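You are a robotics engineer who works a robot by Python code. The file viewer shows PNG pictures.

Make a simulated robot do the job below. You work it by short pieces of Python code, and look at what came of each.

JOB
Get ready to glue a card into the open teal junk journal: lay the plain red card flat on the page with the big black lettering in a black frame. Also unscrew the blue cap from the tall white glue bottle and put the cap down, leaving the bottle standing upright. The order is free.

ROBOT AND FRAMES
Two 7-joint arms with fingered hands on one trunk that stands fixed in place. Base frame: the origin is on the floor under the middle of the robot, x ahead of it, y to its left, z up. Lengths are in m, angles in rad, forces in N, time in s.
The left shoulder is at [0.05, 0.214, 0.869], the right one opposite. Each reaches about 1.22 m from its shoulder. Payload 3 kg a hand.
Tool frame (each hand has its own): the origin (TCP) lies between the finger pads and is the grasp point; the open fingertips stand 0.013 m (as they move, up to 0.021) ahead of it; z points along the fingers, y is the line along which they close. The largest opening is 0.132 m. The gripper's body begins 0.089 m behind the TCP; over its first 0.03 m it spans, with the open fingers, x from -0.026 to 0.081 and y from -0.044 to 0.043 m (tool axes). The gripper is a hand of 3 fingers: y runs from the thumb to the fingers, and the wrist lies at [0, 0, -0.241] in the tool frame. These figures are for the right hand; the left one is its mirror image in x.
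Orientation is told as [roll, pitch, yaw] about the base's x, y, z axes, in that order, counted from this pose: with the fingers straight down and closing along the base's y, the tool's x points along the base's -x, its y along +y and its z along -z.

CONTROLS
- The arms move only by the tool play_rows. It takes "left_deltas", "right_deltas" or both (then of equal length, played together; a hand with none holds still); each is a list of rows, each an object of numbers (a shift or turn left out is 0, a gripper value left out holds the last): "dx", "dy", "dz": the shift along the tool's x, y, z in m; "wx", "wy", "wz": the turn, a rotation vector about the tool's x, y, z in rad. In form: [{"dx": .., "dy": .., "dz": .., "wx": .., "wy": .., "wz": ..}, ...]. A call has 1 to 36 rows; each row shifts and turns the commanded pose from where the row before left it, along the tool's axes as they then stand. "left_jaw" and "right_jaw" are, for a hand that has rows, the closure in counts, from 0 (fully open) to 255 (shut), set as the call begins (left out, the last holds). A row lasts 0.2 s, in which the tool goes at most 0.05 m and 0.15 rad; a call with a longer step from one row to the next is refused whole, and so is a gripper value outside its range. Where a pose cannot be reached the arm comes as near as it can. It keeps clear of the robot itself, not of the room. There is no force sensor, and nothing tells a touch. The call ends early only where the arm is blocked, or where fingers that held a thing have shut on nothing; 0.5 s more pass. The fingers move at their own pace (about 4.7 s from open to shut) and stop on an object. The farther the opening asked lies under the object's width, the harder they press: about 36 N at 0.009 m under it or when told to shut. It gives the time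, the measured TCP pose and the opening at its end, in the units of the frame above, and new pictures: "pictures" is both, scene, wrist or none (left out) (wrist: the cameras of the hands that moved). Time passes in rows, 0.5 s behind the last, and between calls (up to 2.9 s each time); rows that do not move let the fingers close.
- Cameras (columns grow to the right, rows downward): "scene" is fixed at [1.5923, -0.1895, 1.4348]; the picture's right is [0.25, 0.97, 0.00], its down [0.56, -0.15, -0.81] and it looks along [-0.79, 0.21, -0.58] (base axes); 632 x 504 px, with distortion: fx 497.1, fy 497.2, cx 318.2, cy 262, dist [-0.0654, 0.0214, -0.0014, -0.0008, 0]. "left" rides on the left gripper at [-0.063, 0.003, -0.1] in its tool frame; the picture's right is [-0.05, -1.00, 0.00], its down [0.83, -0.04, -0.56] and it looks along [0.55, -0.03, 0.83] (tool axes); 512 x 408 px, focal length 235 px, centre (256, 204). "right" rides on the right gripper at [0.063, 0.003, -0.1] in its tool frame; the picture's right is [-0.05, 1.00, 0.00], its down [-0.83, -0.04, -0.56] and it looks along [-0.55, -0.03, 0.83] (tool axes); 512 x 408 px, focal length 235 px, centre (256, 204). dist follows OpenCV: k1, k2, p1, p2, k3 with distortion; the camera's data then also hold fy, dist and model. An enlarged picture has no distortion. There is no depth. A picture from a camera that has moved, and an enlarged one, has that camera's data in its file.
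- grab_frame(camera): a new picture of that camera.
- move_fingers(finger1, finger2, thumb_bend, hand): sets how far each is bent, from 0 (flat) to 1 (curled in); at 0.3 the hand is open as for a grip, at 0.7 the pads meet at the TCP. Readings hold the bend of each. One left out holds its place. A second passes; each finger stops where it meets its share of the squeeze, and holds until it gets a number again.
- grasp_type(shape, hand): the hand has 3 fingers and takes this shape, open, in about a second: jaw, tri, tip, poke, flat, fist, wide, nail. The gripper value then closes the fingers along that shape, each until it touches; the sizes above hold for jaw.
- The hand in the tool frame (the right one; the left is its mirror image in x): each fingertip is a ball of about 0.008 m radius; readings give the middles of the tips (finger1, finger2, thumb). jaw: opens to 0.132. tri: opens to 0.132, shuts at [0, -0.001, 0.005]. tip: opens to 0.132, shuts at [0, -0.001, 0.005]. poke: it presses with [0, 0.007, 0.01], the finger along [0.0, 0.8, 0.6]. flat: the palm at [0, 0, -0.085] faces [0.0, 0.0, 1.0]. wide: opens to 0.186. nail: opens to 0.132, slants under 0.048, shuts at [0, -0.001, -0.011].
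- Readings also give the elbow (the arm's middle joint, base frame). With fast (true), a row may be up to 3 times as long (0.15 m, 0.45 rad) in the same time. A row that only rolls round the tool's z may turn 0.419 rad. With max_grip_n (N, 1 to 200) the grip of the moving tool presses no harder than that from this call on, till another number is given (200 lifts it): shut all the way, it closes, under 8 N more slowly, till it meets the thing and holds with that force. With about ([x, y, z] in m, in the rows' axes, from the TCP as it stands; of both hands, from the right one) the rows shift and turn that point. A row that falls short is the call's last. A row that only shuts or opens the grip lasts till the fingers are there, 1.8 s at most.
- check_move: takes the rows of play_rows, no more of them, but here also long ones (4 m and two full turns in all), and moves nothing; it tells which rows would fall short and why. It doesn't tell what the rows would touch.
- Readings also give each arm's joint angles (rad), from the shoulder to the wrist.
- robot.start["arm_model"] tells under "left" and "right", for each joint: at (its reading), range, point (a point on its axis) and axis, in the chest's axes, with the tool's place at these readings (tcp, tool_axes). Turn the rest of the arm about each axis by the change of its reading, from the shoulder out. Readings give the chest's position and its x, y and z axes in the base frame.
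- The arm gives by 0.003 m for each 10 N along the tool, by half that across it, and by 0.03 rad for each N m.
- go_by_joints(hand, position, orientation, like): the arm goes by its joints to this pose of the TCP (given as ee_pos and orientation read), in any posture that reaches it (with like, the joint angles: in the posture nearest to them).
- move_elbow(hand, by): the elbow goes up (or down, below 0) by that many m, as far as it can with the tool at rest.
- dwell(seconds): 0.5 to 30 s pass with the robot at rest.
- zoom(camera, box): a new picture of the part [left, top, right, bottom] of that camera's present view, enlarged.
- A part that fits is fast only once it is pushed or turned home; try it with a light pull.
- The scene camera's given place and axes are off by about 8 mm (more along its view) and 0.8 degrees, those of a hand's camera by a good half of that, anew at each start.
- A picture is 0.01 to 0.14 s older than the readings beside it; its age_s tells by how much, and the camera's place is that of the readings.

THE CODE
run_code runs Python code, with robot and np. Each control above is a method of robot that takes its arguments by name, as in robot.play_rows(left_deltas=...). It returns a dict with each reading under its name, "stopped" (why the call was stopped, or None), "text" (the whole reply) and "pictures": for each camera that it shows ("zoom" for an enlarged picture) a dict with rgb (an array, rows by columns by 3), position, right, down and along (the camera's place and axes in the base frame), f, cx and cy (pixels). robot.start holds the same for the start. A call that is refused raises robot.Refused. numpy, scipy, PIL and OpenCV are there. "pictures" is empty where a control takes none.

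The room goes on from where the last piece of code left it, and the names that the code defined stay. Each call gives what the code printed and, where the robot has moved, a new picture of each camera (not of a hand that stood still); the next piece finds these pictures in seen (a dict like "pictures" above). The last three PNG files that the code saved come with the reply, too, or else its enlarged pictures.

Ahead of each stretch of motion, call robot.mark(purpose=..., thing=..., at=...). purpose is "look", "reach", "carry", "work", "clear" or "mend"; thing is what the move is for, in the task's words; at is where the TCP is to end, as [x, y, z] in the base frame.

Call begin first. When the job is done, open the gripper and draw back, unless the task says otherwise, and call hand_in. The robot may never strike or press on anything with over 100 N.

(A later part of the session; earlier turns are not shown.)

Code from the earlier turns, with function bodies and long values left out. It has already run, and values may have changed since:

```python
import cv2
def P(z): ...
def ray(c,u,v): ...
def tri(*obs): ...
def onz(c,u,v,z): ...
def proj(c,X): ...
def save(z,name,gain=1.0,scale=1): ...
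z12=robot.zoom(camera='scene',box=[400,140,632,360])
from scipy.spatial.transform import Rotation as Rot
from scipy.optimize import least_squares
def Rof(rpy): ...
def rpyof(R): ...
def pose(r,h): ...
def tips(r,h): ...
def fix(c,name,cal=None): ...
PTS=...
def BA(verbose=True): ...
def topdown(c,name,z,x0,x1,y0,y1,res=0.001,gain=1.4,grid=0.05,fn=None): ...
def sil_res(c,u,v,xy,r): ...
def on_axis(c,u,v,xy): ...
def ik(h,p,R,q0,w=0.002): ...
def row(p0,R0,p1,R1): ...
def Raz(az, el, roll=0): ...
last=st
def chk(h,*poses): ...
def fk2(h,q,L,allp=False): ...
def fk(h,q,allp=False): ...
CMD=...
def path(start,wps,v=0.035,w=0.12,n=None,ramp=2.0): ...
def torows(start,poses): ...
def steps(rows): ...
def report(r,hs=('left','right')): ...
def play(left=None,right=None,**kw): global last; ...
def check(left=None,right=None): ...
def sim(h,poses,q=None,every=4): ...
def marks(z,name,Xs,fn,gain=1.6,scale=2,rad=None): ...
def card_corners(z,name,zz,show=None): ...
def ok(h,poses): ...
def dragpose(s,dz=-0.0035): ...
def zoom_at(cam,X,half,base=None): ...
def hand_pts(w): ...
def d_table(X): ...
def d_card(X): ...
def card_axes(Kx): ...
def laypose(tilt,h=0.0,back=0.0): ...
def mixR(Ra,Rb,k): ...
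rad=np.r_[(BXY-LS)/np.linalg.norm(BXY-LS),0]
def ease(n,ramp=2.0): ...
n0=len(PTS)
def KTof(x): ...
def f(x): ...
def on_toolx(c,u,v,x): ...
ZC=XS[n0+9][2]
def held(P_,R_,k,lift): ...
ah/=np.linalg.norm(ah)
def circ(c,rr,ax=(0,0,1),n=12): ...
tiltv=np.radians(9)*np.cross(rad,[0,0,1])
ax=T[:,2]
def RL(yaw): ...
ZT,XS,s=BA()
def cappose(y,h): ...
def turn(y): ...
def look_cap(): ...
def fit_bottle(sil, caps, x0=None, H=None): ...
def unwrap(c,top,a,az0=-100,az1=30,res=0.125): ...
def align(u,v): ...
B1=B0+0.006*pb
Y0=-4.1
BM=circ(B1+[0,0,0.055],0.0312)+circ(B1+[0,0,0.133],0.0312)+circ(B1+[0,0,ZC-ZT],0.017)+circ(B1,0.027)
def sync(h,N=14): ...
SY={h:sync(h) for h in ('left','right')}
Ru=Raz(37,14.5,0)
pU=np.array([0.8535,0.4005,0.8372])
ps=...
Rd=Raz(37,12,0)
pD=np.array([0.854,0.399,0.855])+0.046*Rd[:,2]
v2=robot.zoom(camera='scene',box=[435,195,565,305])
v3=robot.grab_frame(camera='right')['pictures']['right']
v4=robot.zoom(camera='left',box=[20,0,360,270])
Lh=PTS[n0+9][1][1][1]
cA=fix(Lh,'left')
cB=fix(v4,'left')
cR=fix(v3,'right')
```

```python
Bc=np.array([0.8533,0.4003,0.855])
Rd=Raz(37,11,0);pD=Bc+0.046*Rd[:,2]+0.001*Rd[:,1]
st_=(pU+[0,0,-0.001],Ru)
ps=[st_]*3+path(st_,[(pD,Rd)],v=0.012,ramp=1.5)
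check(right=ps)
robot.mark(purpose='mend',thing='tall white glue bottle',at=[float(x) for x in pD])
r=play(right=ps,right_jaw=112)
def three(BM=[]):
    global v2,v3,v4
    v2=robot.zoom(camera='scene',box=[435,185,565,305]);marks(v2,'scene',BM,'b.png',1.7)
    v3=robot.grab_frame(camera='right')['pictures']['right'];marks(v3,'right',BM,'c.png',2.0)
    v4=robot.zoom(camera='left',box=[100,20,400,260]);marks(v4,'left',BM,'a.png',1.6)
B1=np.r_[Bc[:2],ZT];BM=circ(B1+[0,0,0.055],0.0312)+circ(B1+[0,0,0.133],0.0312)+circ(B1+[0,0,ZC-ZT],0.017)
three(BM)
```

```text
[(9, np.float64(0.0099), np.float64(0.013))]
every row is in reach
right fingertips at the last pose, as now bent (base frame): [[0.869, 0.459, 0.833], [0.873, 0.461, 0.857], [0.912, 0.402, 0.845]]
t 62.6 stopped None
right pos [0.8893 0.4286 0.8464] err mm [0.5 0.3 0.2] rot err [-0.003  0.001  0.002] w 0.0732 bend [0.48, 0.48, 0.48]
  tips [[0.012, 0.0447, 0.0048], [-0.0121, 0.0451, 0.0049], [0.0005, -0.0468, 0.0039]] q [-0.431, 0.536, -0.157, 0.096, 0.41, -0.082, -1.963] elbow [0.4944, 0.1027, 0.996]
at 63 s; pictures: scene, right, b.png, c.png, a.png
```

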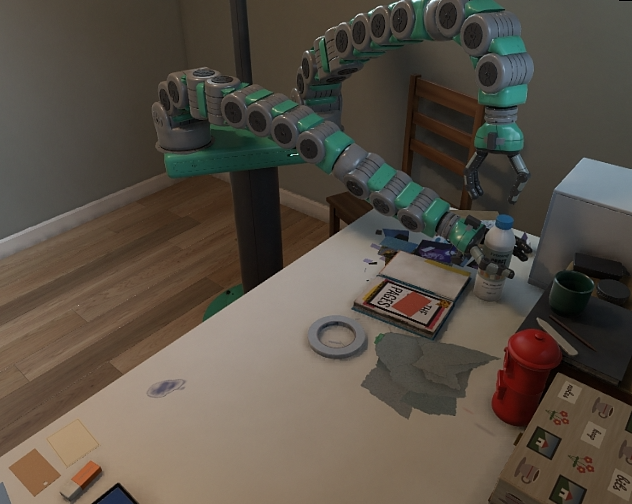

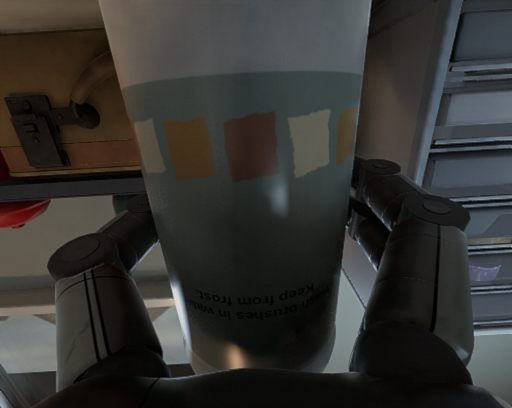

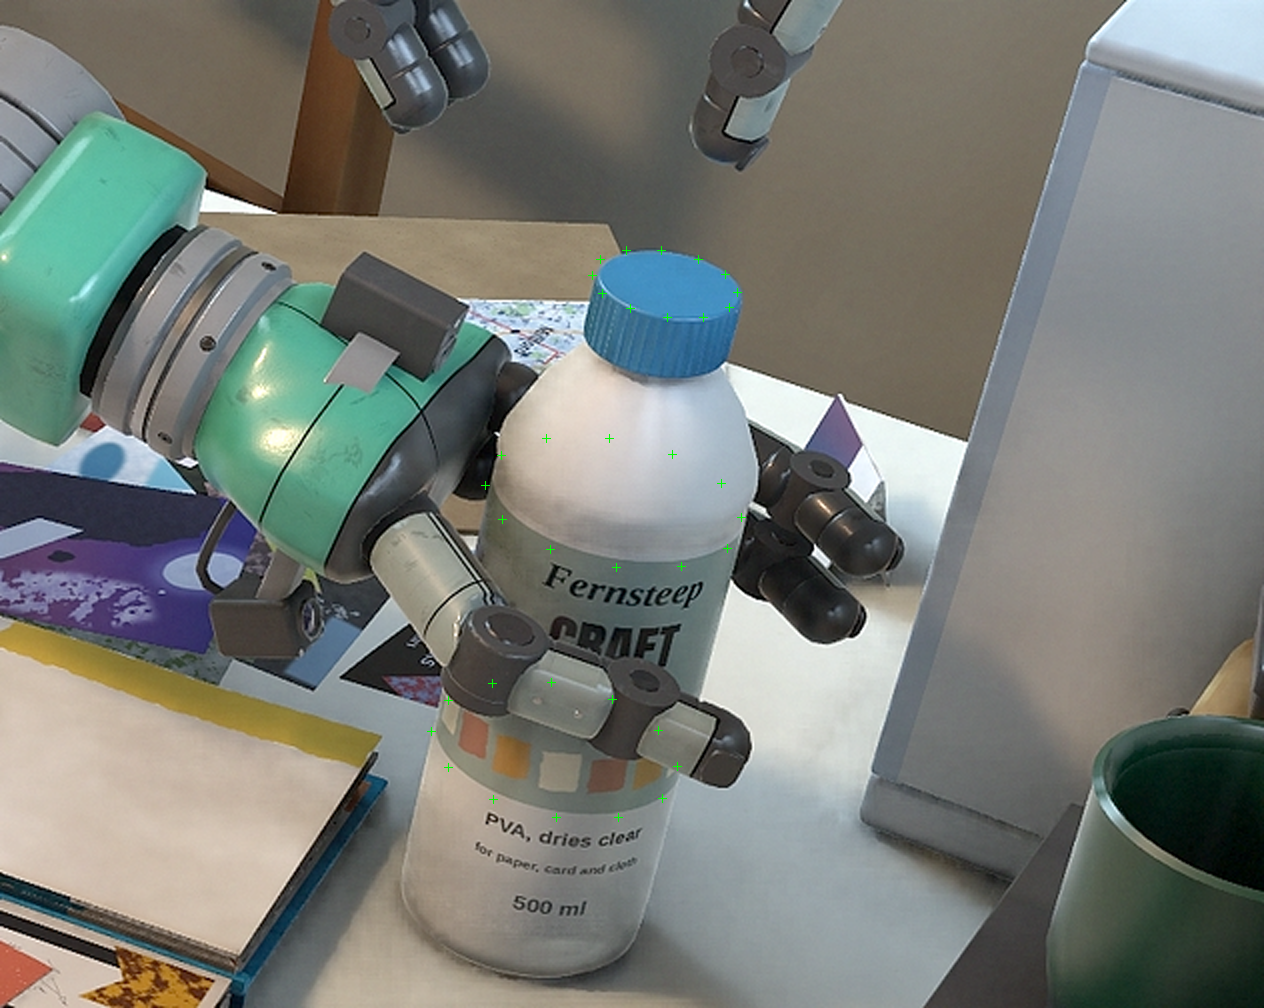

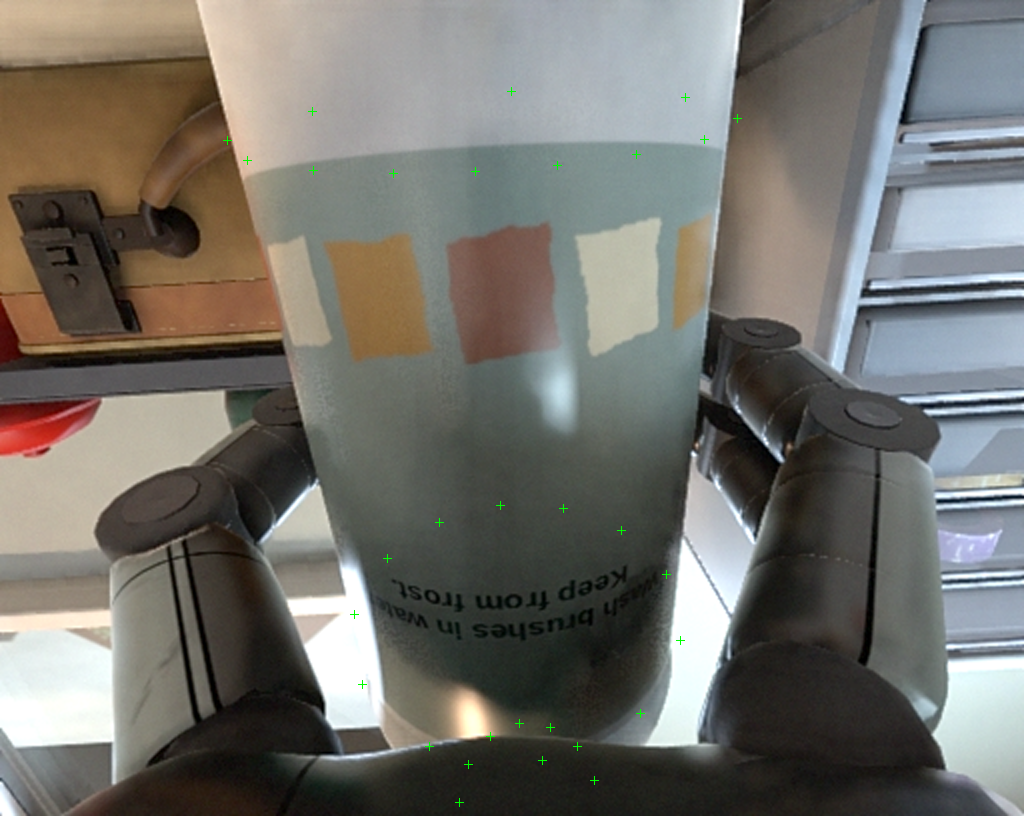

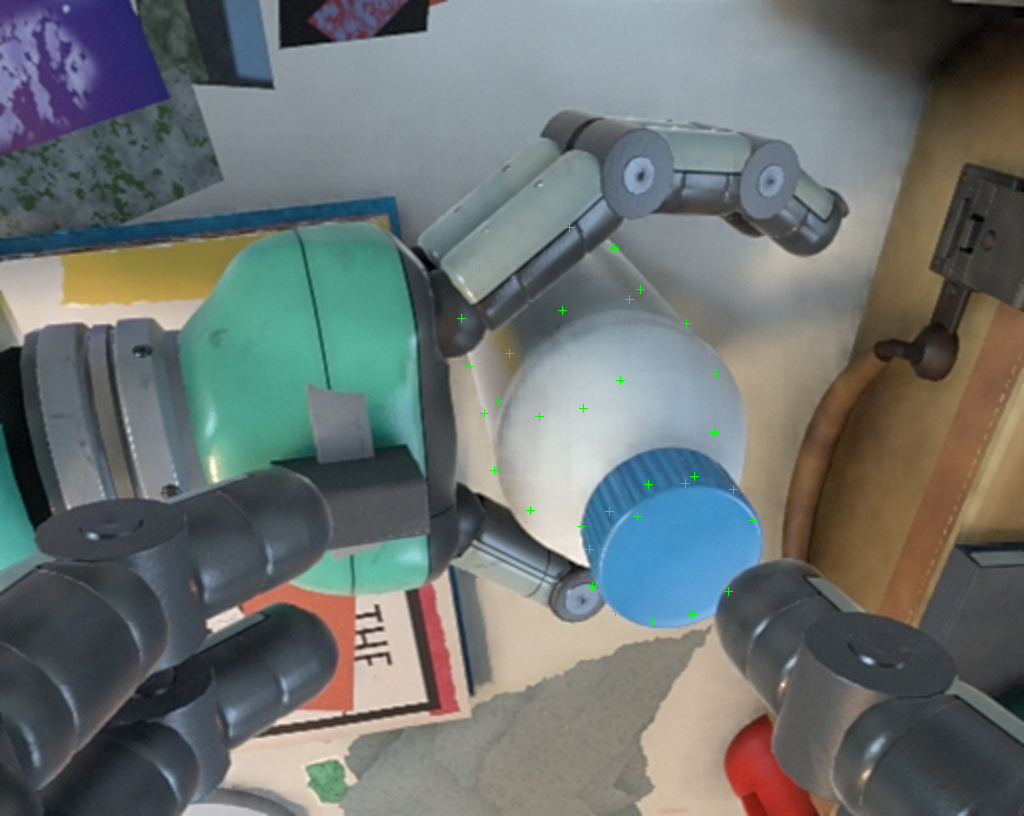

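```python
robot.mark(purpose='mend',thing='tall white glue bottle',at=[float(x) for x in pD])
r=play(right=[(pD,Rd)]*12,right_jaw=255)
three(BM)
```

```text
t 68.1 stopped None
right pos [0.8895 0.4286 0.8465] err mm [0.7 0.3 0.3] rot err [-0.001 -0.003  0.   ] w 0.0155 bend [0.73, 0.74, 0.65]
  tips [[0.0124, 0.0034, 0.0004], [-0.0116, 0.0026, -0.0006], [0.0001, -0.0114, -0.0001]] q [-0.428, 0.538, -0.159, 0.096, 0.408, -0.084, -1.963] elbow [0.4961, 0.105, 0.9969]
at 68 s; pictures: scene, right, b.png, c.png, a.png
```

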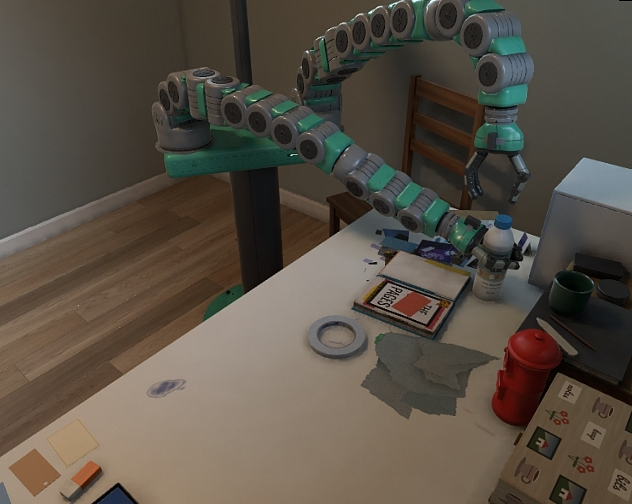

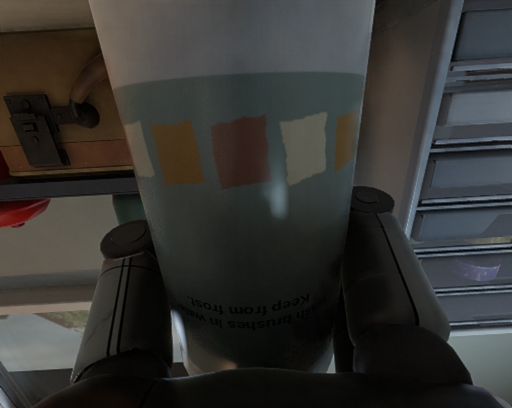

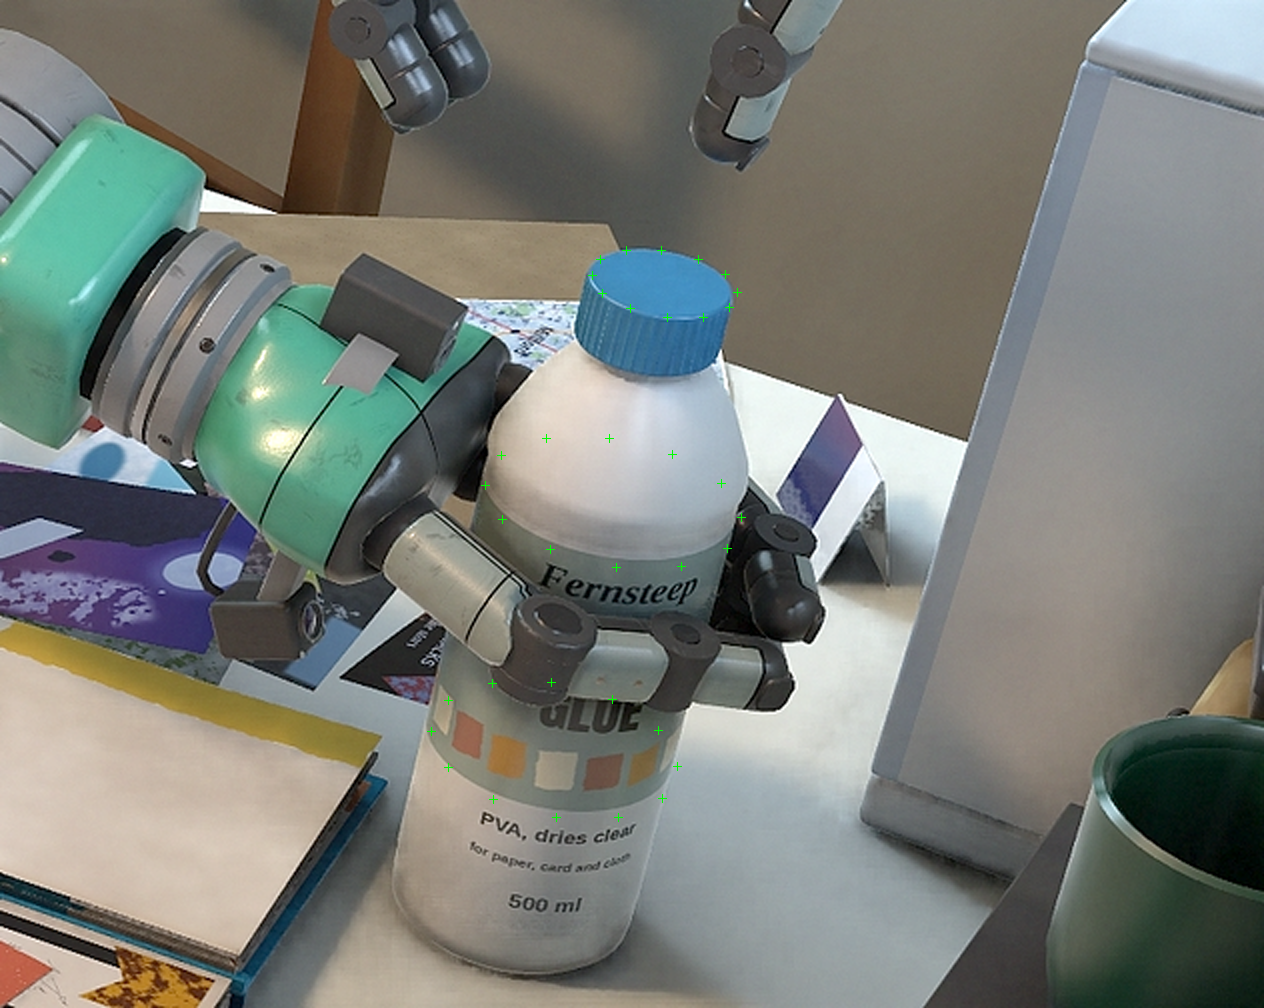

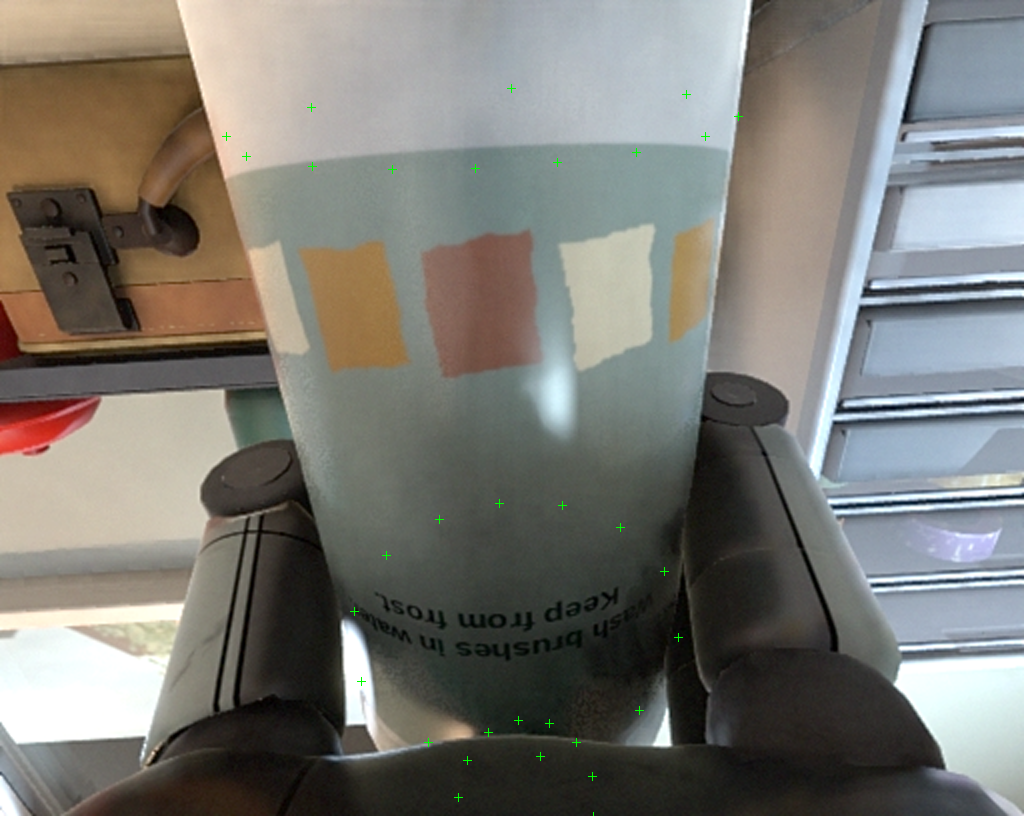

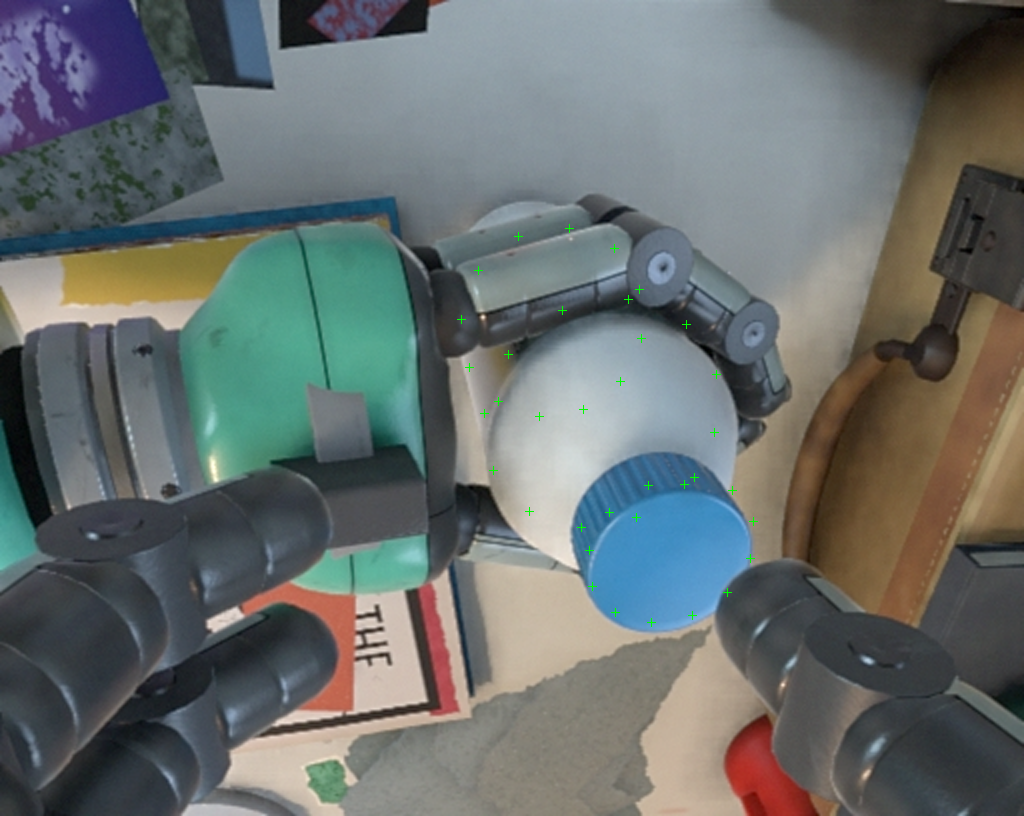

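```python
X,e=tri((fix(v2,'scene'),660/2,284/2),(fix(v4,'left'),668/2,561/2));print(X,e)
B2=np.r_[X[:2],ZT];rim=B2-0.027*rad
def leaned(P_,R_,k,press=0.0012):
    Tk=Rot.from_rotvec(tiltv*k).as_matrix();return (rim+Tk@(P_-rim)-[0,0,press*k],Tk@R_)
capT=leaned(np.r_[B2[:2],ZC],np.eye(3),1,0)[0];print(capT)
n=7
pr=[leaned(pD,Rd,k) for k in ease(n,1.5)]
off=np.array([0,0.002,0])
pl=path(CMD['left'],[(capT+0.026*ax-RL(Y0)@off,RL(Y0))],n=n)
check(left=pl,right=pr)
robot.mark(purpose='reach',thing='blue cap',at=[float(x) for x in capT-0.004*ax])
r=play(left=pl,right=pr)
BM2=[leaned(x+B2-B1,np.eye(3),1,0)[0] for x in BM]+[capT]
three(BM2)
```

```text
[0.8538 0.3988 0.9367] [0.0, 0.0]
[0.8235 0.3918 0.9382]
[(7, np.float64(0.0022), np.float64(0.001)), (7, np.float64(0.0034), np.float64(0.028))]
every row is in reach
left fingertips at the last pose, as now bent (base frame): [[0.786, 0.382, 0.953], [0.799, 0.361, 0.954], [0.852, 0.414, 0.966]]
right fingertips at the last pose, as now bent (base frame): [[0.869, 0.426, 0.842], [0.869, 0.427, 0.866], [0.878, 0.415, 0.855]]
t 70.1 stopped None
left pos [0.8211 0.3909 0.9635] err mm [-0.  -1.2 -0.7] rot err [-0.003 -0.003 -0.004] w 0.057 bend [0.53, 0.52, 0.53]
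  tips [[-0.0126, 0.0361, 0.0054], [0.0116, 0.0373, 0.0062], [-0.0002, -0.0377, 0.0036]] q [0.082, 0.37, 0.094, 0.059, -0.073, 0.543, -2.8] elbow [0.5336, 0.3154, 1.2578]
right pos [0.8714 0.4239 0.8548] err mm [-0.3 -0.5  0.5] rot err [-0.001  0.001 -0.003] w 0.0151 bend [0.73, 0.74, 0.65]
  tips [[0.0118, 0.0043, 0.0005], [-0.0116, 0.0026, -0.0006], [0.0001, -0.0114, -0.0001]] q [-0.305, 0.541, -0.255, 0.119, 0.382, -0.169, -1.99] elbow [0.487, 0.0987, 0.9831]
at 70 s; pictures: scene, right, left, b.png, c.png, a.png
```

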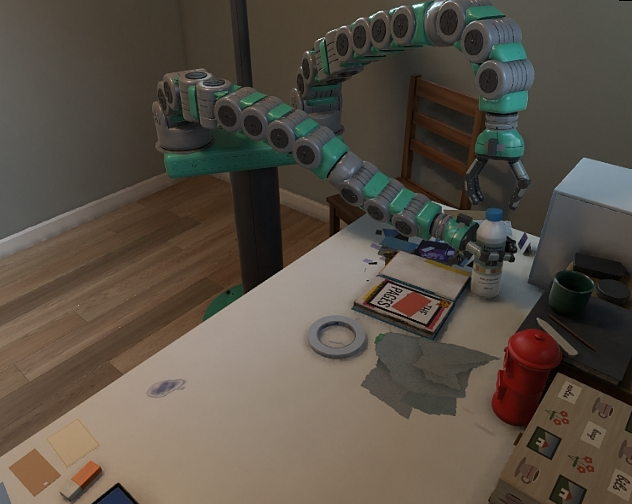

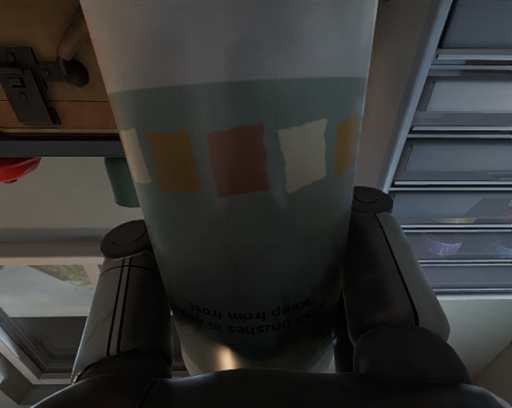

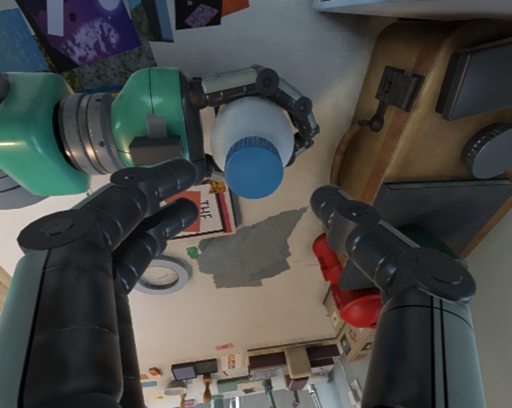

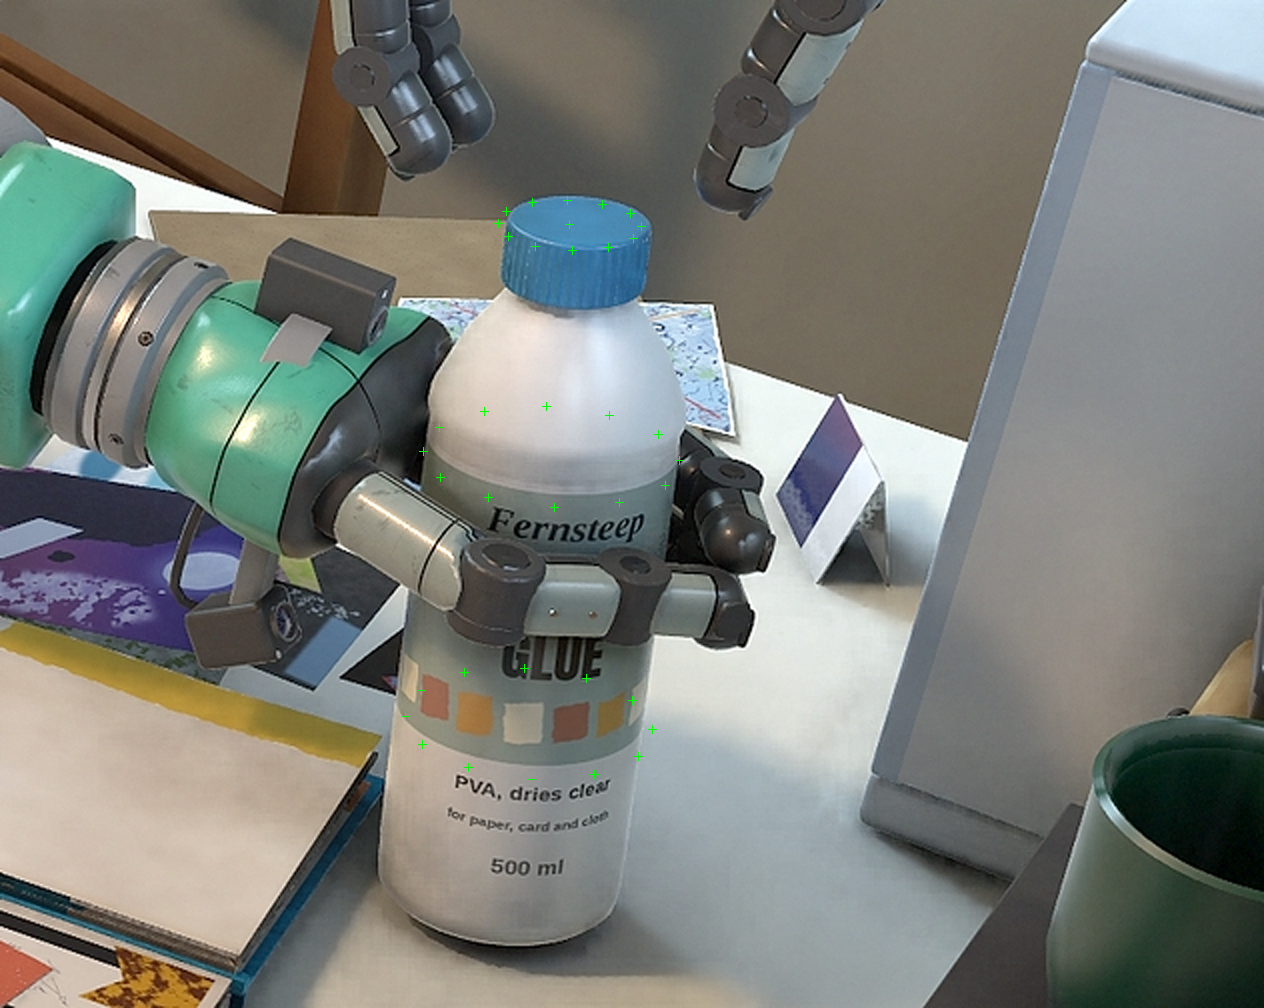

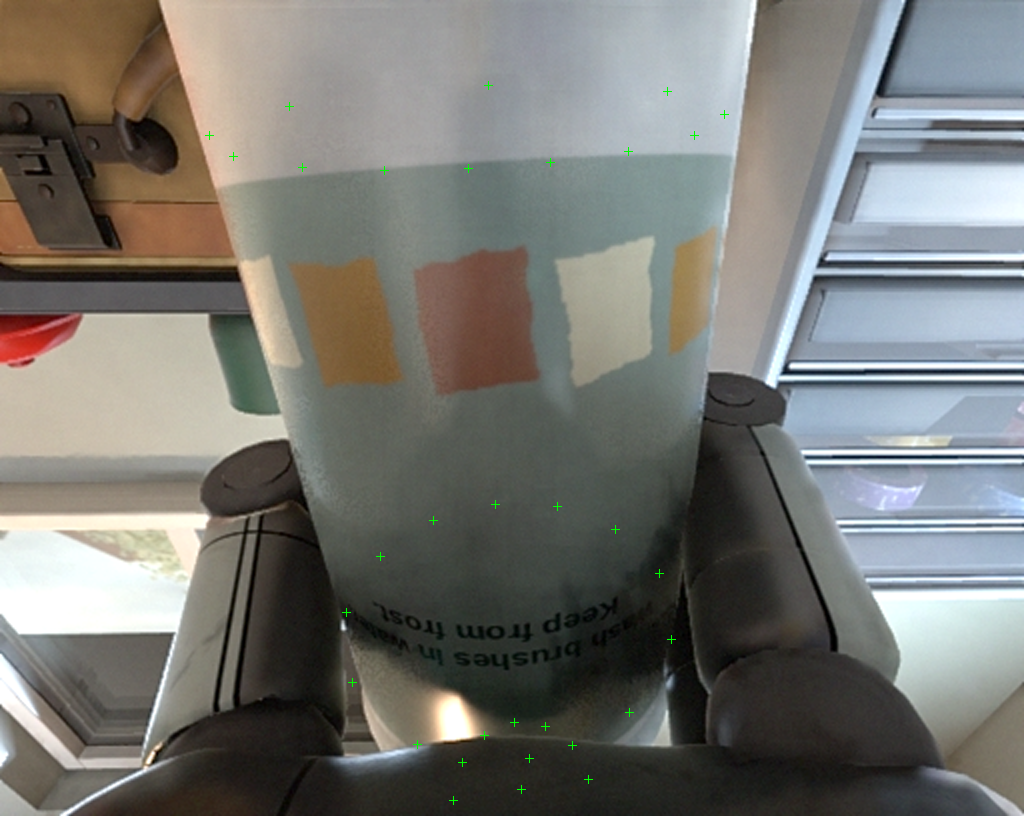

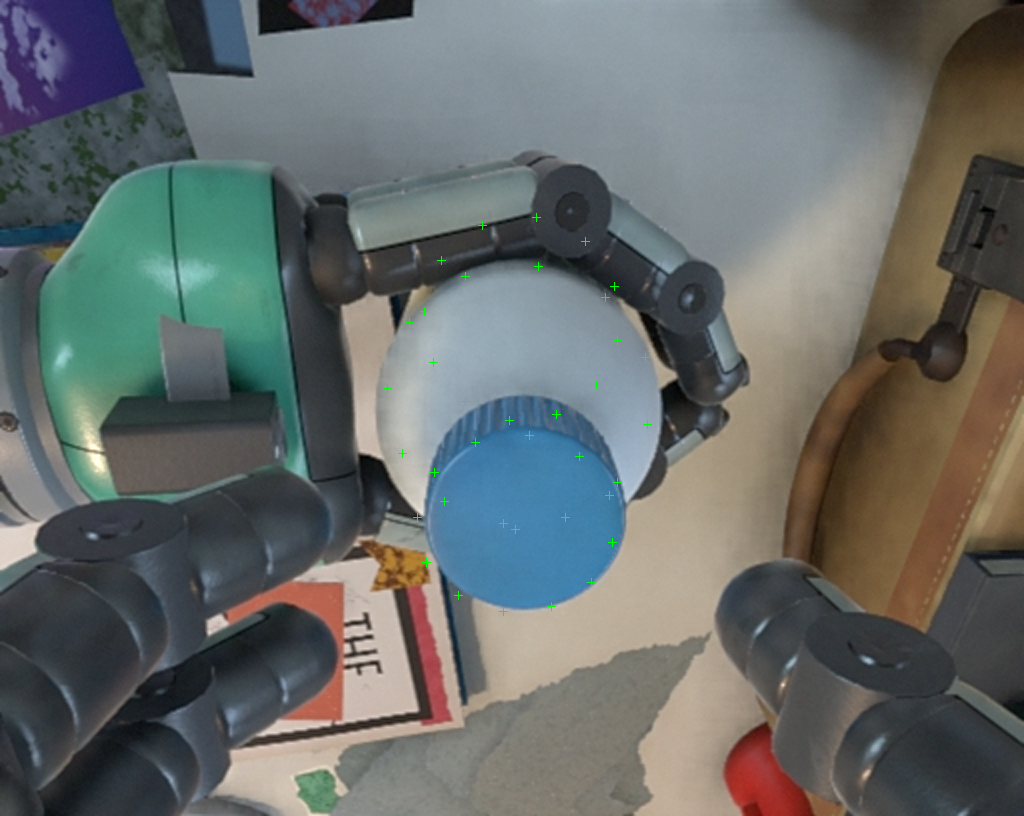

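```python
cS=fix(v2,'scene');cR=fix(v3,'right');cL=fix(v4,'left')
sil=[(cS,u/2,v/2) for u,v in ((424,455),(400,655),(390,740),(379,860),(678,470),(648,690),(639,760),(622,880))]+[(cR,u/2,v/2) for u,v in ((162,10),(218,190),(283,400),(754,10),(735,155),(710,355))]
top,a=fit_bottle(sil,[(cS,579/2,222/2),(cL,526/2,522/2)])
ax0=ax.copy();T=align(np.array([0,0,1.]),a);ax=a.copy();cT=top.copy();capT=top.copy();cap2=top.copy()
off=np.array([-0.0005,0.0025,0]);HG=-0.0038
ps=path(CMD['left'],[cappose(Y0,HG)],v=0.01,ramp=1.5)
check(left=ps+[cappose(y,HG) for y in np.linspace(Y0,1.55,8)]+[cappose(1.55,0.03)])
```

```text
top [0.8239 0.3943 0.9388] axis [-0.1298 -0.0097  0.9915] tilt 7.48 foot [0.8494 0.3962 0.7439] res [-0.2  0.4  0.6  0.1 -0.2 -0.   0.2  0.1 -0.1 -0.4 -0.9 -0.1 -0.3 -0.4 -0.1 -0.   0.1 -0.1  0.  -0. ]
[(14, np.float64(0.0338), np.float64(0.807))]
every row is in reach
left fingertips at the last pose, as now bent (base frame): [[0.787, 0.406, 0.959], [0.786, 0.382, 0.958], [0.86, 0.393, 0.97]]
at 70 s; pictures: scene
```

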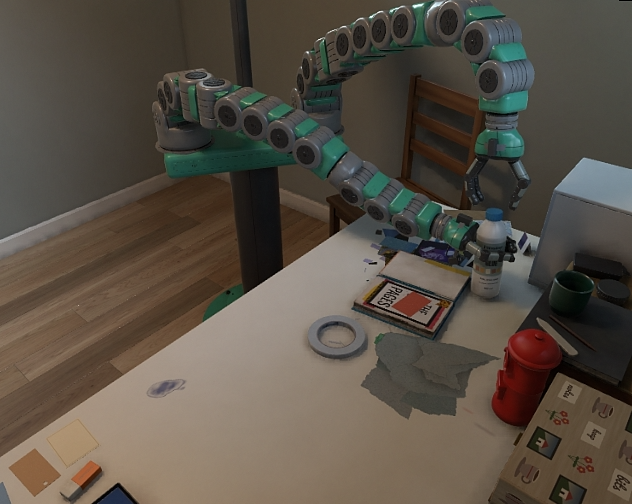

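```python
robot.mark(purpose='reach',thing='blue cap',at=[float(x) for x in cappose(Y0,HG)[0]])
r=play(left=ps,left_jaw=172,max_grip_n=200)
r=play(left=[CMD['left']],left_jaw=255,max_grip_n=200);report(r,['right'])
LOG=[]
def look_cap():
    w1=zoom_at('scene',capT-[0,0,0.012],42);marks(w1,'scene',[cap2],'b.png',1.9)
    w3=robot.zoom(camera='left',box=[185,140,310,240]);marks(w3,'left',[cap2],'c.png',2.0)
    LOG.append((last,w1,w3))
look_cap()
```

```text
t 71.7 stopped None
left pos [0.8255 0.3942 0.9352] err mm [-1.2 -1.2 -0.1] rot err [-0.002 -0.003 -0.003] w 0.0424 bend [0.57, 0.57, 0.57]
  tips [[-0.012, 0.0293, 0.0044], [0.0118, 0.0296, 0.0049], [0.0003, -0.0318, 0.0044]] q [0.087, 0.394, 0.098, 0.044, -0.045, 0.55, -2.812] elbow [0.5464, 0.3245, 1.2296]
t 73.1 stopped None
left pos [0.8257 0.3948 0.9339] err mm [-1.  -0.6 -1.4] rot err [-0.002 -0.003 -0.003] w 0.0259 bend [0.62, 0.64, 0.63]
  tips [[-0.0114, 0.0227, 0.0049], [0.0125, 0.0184, 0.0057], [0.0003, -0.0193, 0.0044]] q [0.087, 0.394, 0.098, 0.044, -0.045, 0.55, -2.812] elbow [0.5467, 0.3257, 1.2287]
t 73.1 stopped None
right pos [0.871  0.4241 0.8547] err mm [-0.7 -0.3  0.4] rot err [-0.006  0.001 -0.003] w 0.0152 bend [0.73, 0.73, 0.65]
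  tips [[0.0118, 0.0043, 0.0005], [-0.0114, 0.0025, 0.0003], [0.0001, -0.0114, -0.0001]] q [-0.307, 0.539, -0.255, 0.12, 0.382, -0.169, -1.991] elbow [0.4846, 0.0956, 0.9804]
at 73 s; pictures: scene, left, b.png, c.png
```

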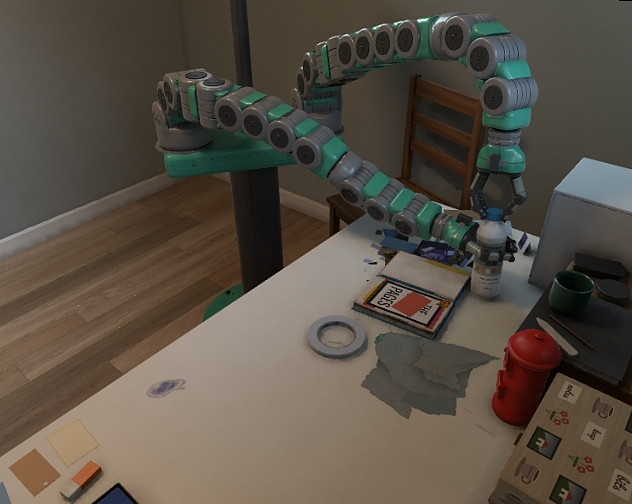

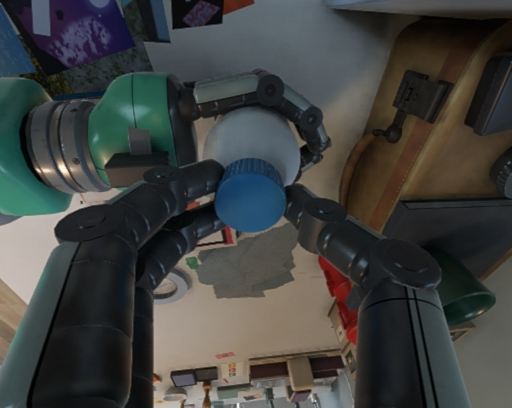

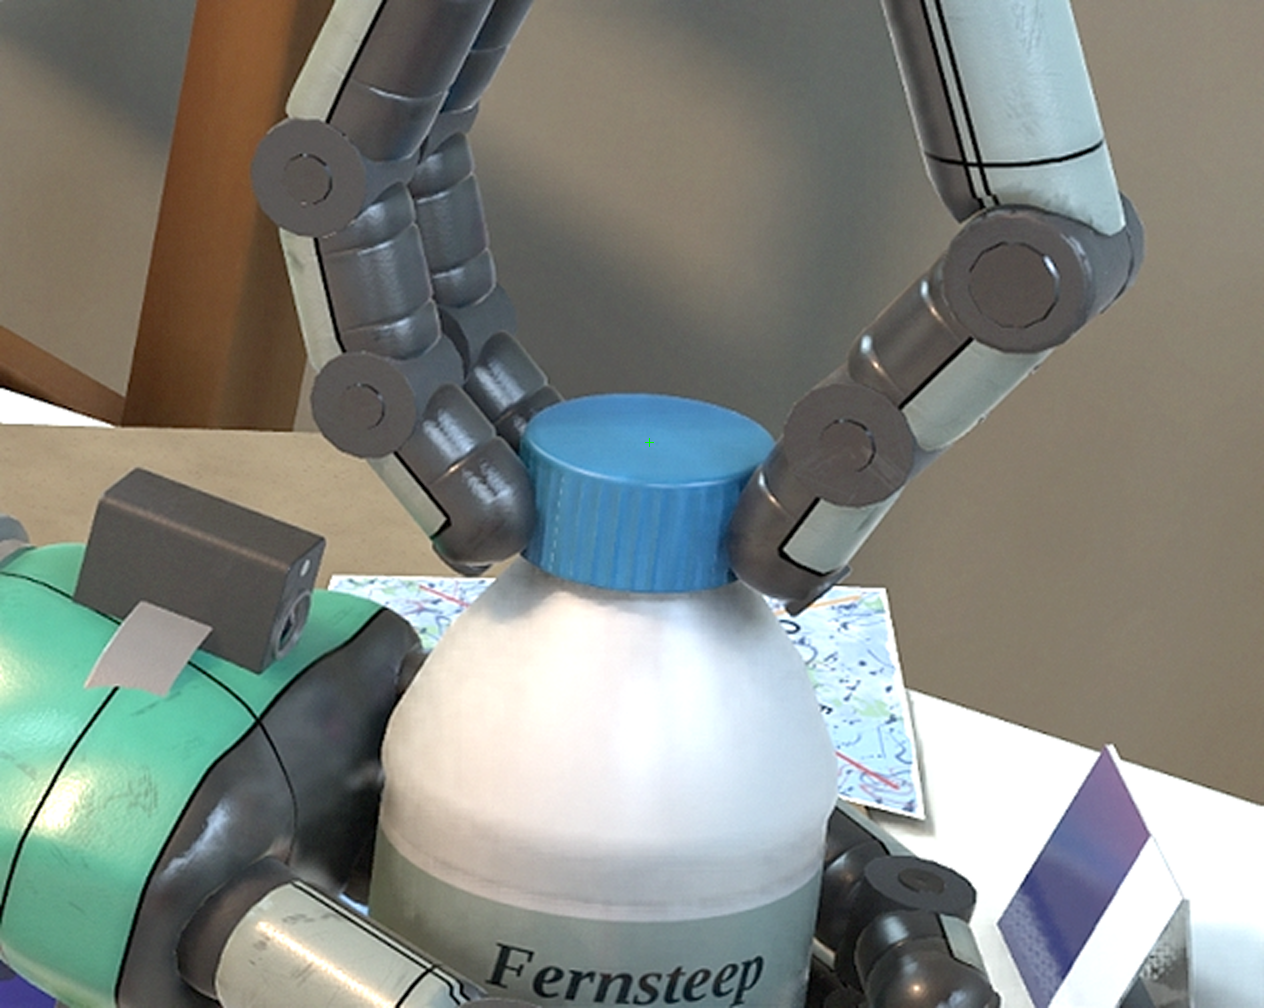

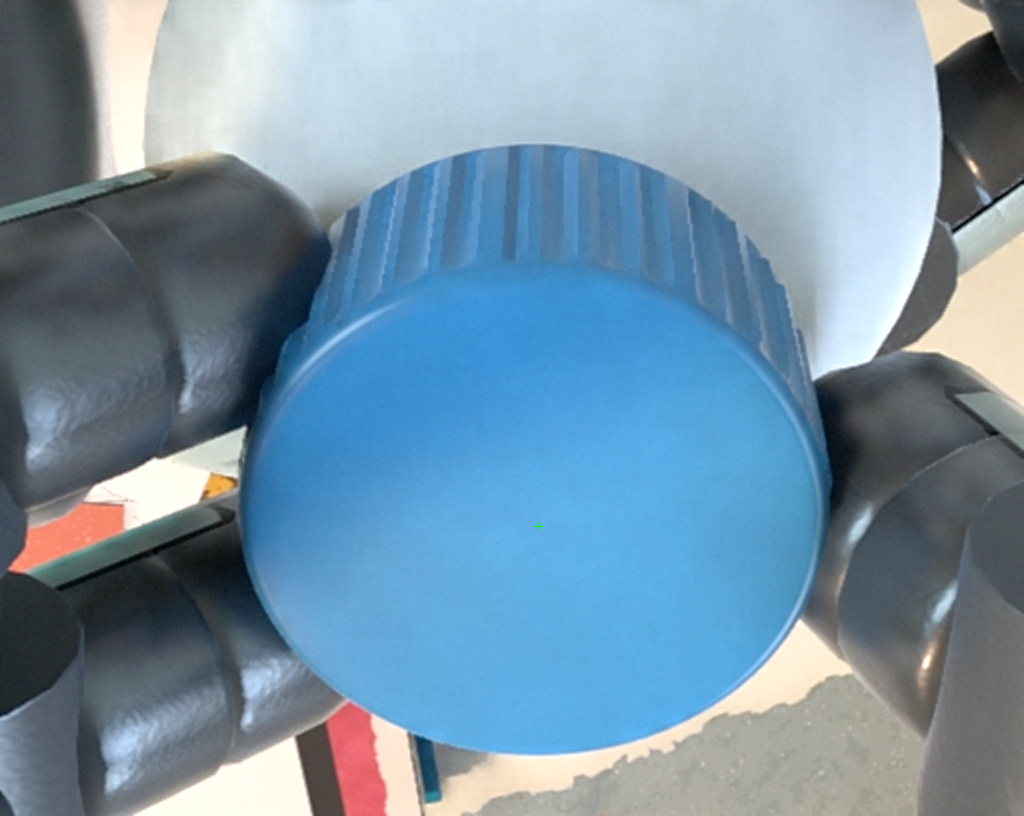

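```python
off=np.array([-0.001,0.0025,0]);cT=CMD['left'][0]+RL(Y0)@off
robot.mark(purpose='work',thing='blue cap',at=[float(x) for x in turn(1.55)[0]])
def ribs(c,top,a,azc,span=45,hs=np.arange(-0.005,-0.014,-0.0005)):
    e=np.array([1.,0,0]);e=e-a*(a@e);e/=np.linalg.norm(e);g=np.cross(a,e)
    th=np.radians(np.arange(azc-span,azc+span,0.1))
    X=top+hs[:,None,None]*a+0.017*(np.cos(th)[None,:,None]*e+np.sin(th)[None,:,None]*g)
    uv=proj(c,X);return cv2.remap(np.ascontiguousarray(c['rgb']),uv[0].astype(np.float32)-.5,uv[1].astype(np.float32)-.5,cv2.INTER_CUBIC)
Y=Y0+0.13
r=play(left=[turn(Y0+0.05),turn(Y0+0.1),turn(Y)]);report(r,['right'])
look_cap()
```

```text
t 74.7 stopped None
left pos [0.8264 0.3961 0.9352] err mm [-0.2  0.4 -0.2] rot err [ 0.001  0.004 -0.007] w 0.0255 bend [0.62, 0.64, 0.63]
  tips [[-0.0114, 0.0227, 0.0049], [0.0125, 0.0184, 0.0057], [0.0004, -0.0207, 0.0025]] q [0.028, 0.405, 0.136, 0.023, -0.066, 0.567, -2.709] elbow [0.5504, 0.3198, 1.2207]
t 74.7 stopped None
right pos [0.8708 0.4252 0.8546] err mm [-0.9  0.8  0.3] rot err [-0.007 -0.002  0.009] w 0.0147 bend [0.73, 0.74, 0.65]
  tips [[0.0126, 0.0026, 0.0], [-0.0121, 0.0014, 0.0004], [-0.0003, -0.0103, -0.0014]] q [-0.295, 0.543, -0.26, 0.117, 0.368, -0.166, -1.988] elbow [0.49, 0.0927, 0.976]
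at 75 s; pictures: scene, left, b.png, c.png
```

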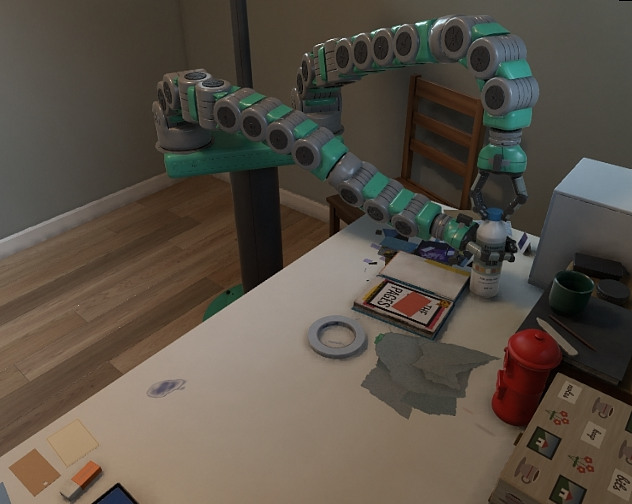

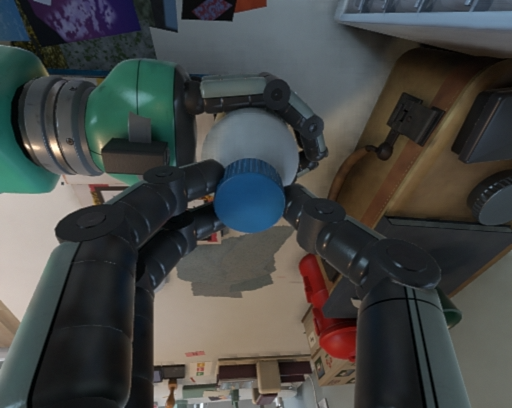

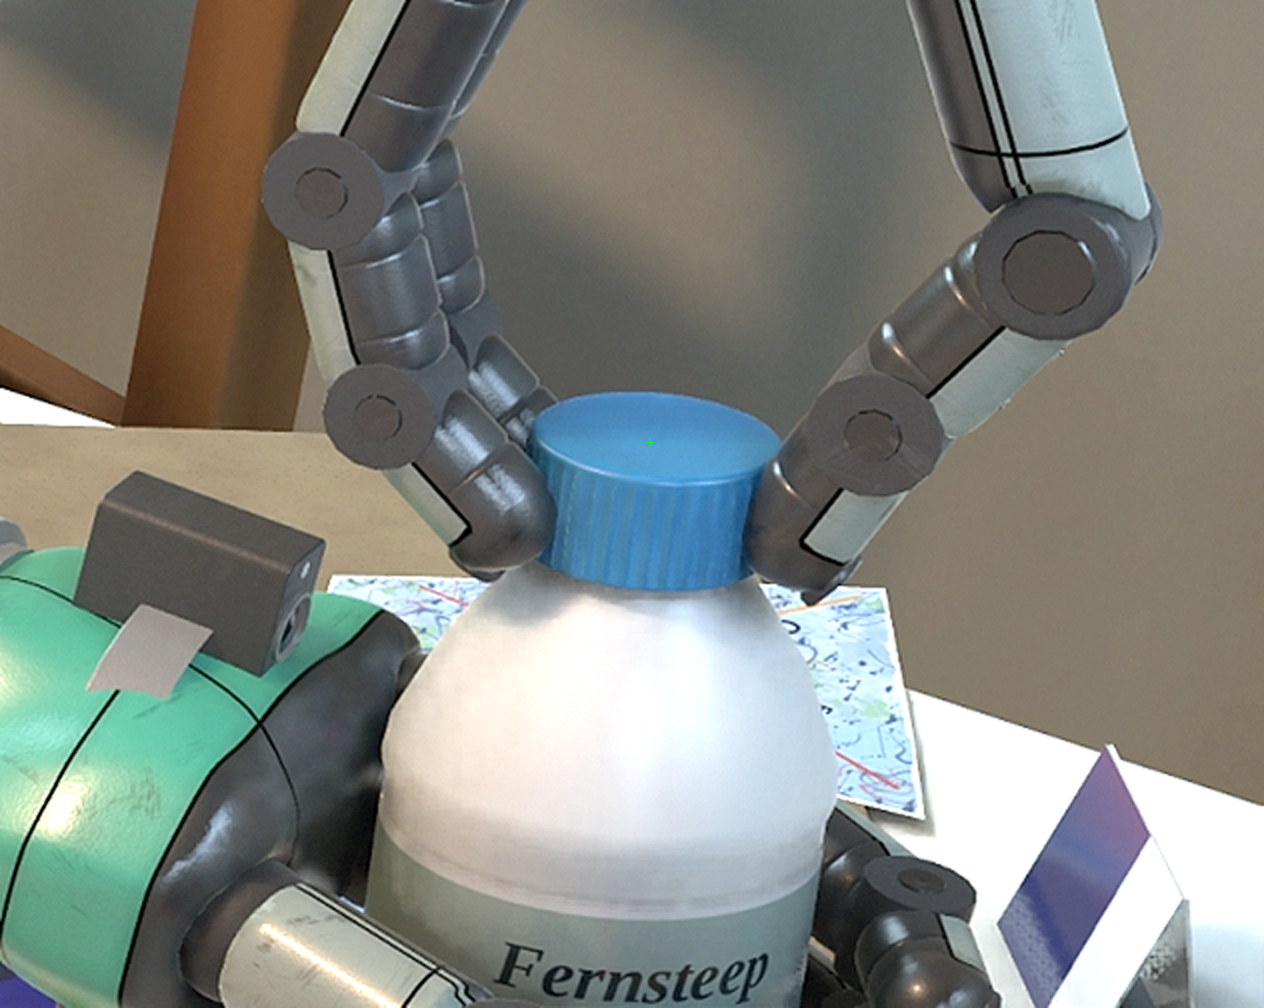

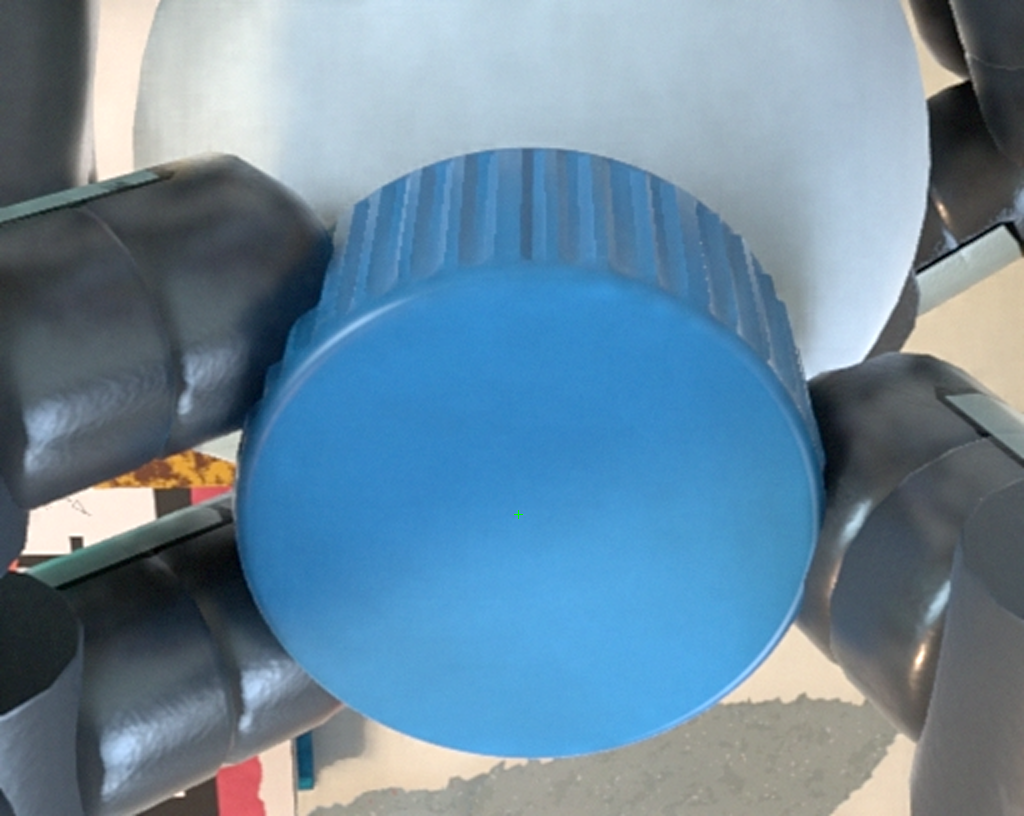

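```python
g=robot.grab_frame(camera='left');print(g['text'])
look_cap()
def ribphase(c,top,a,azc,N=36):
    U=ribs(c,top,a,azc);g=U[...,2].astype(float).mean(0);g-=cv2.GaussianBlur(g[None],(0,0),60)[0];return U
rows_=[]
for rr,w1,w3 in LOG:
    rows_.append(P(w3)['rgb'][60:150,130:400])
save({'rgb':np.vstack(rows_)},'a.png',2.0,4)
save({'rgb':np.hstack([P(w1)['rgb'][190:504,230:410] for rr,w1,w3 in LOG])},'b.png',2.0,2.4)
```

```text
taken
at 75 s; pictures: c.png, a.png, b.png
```

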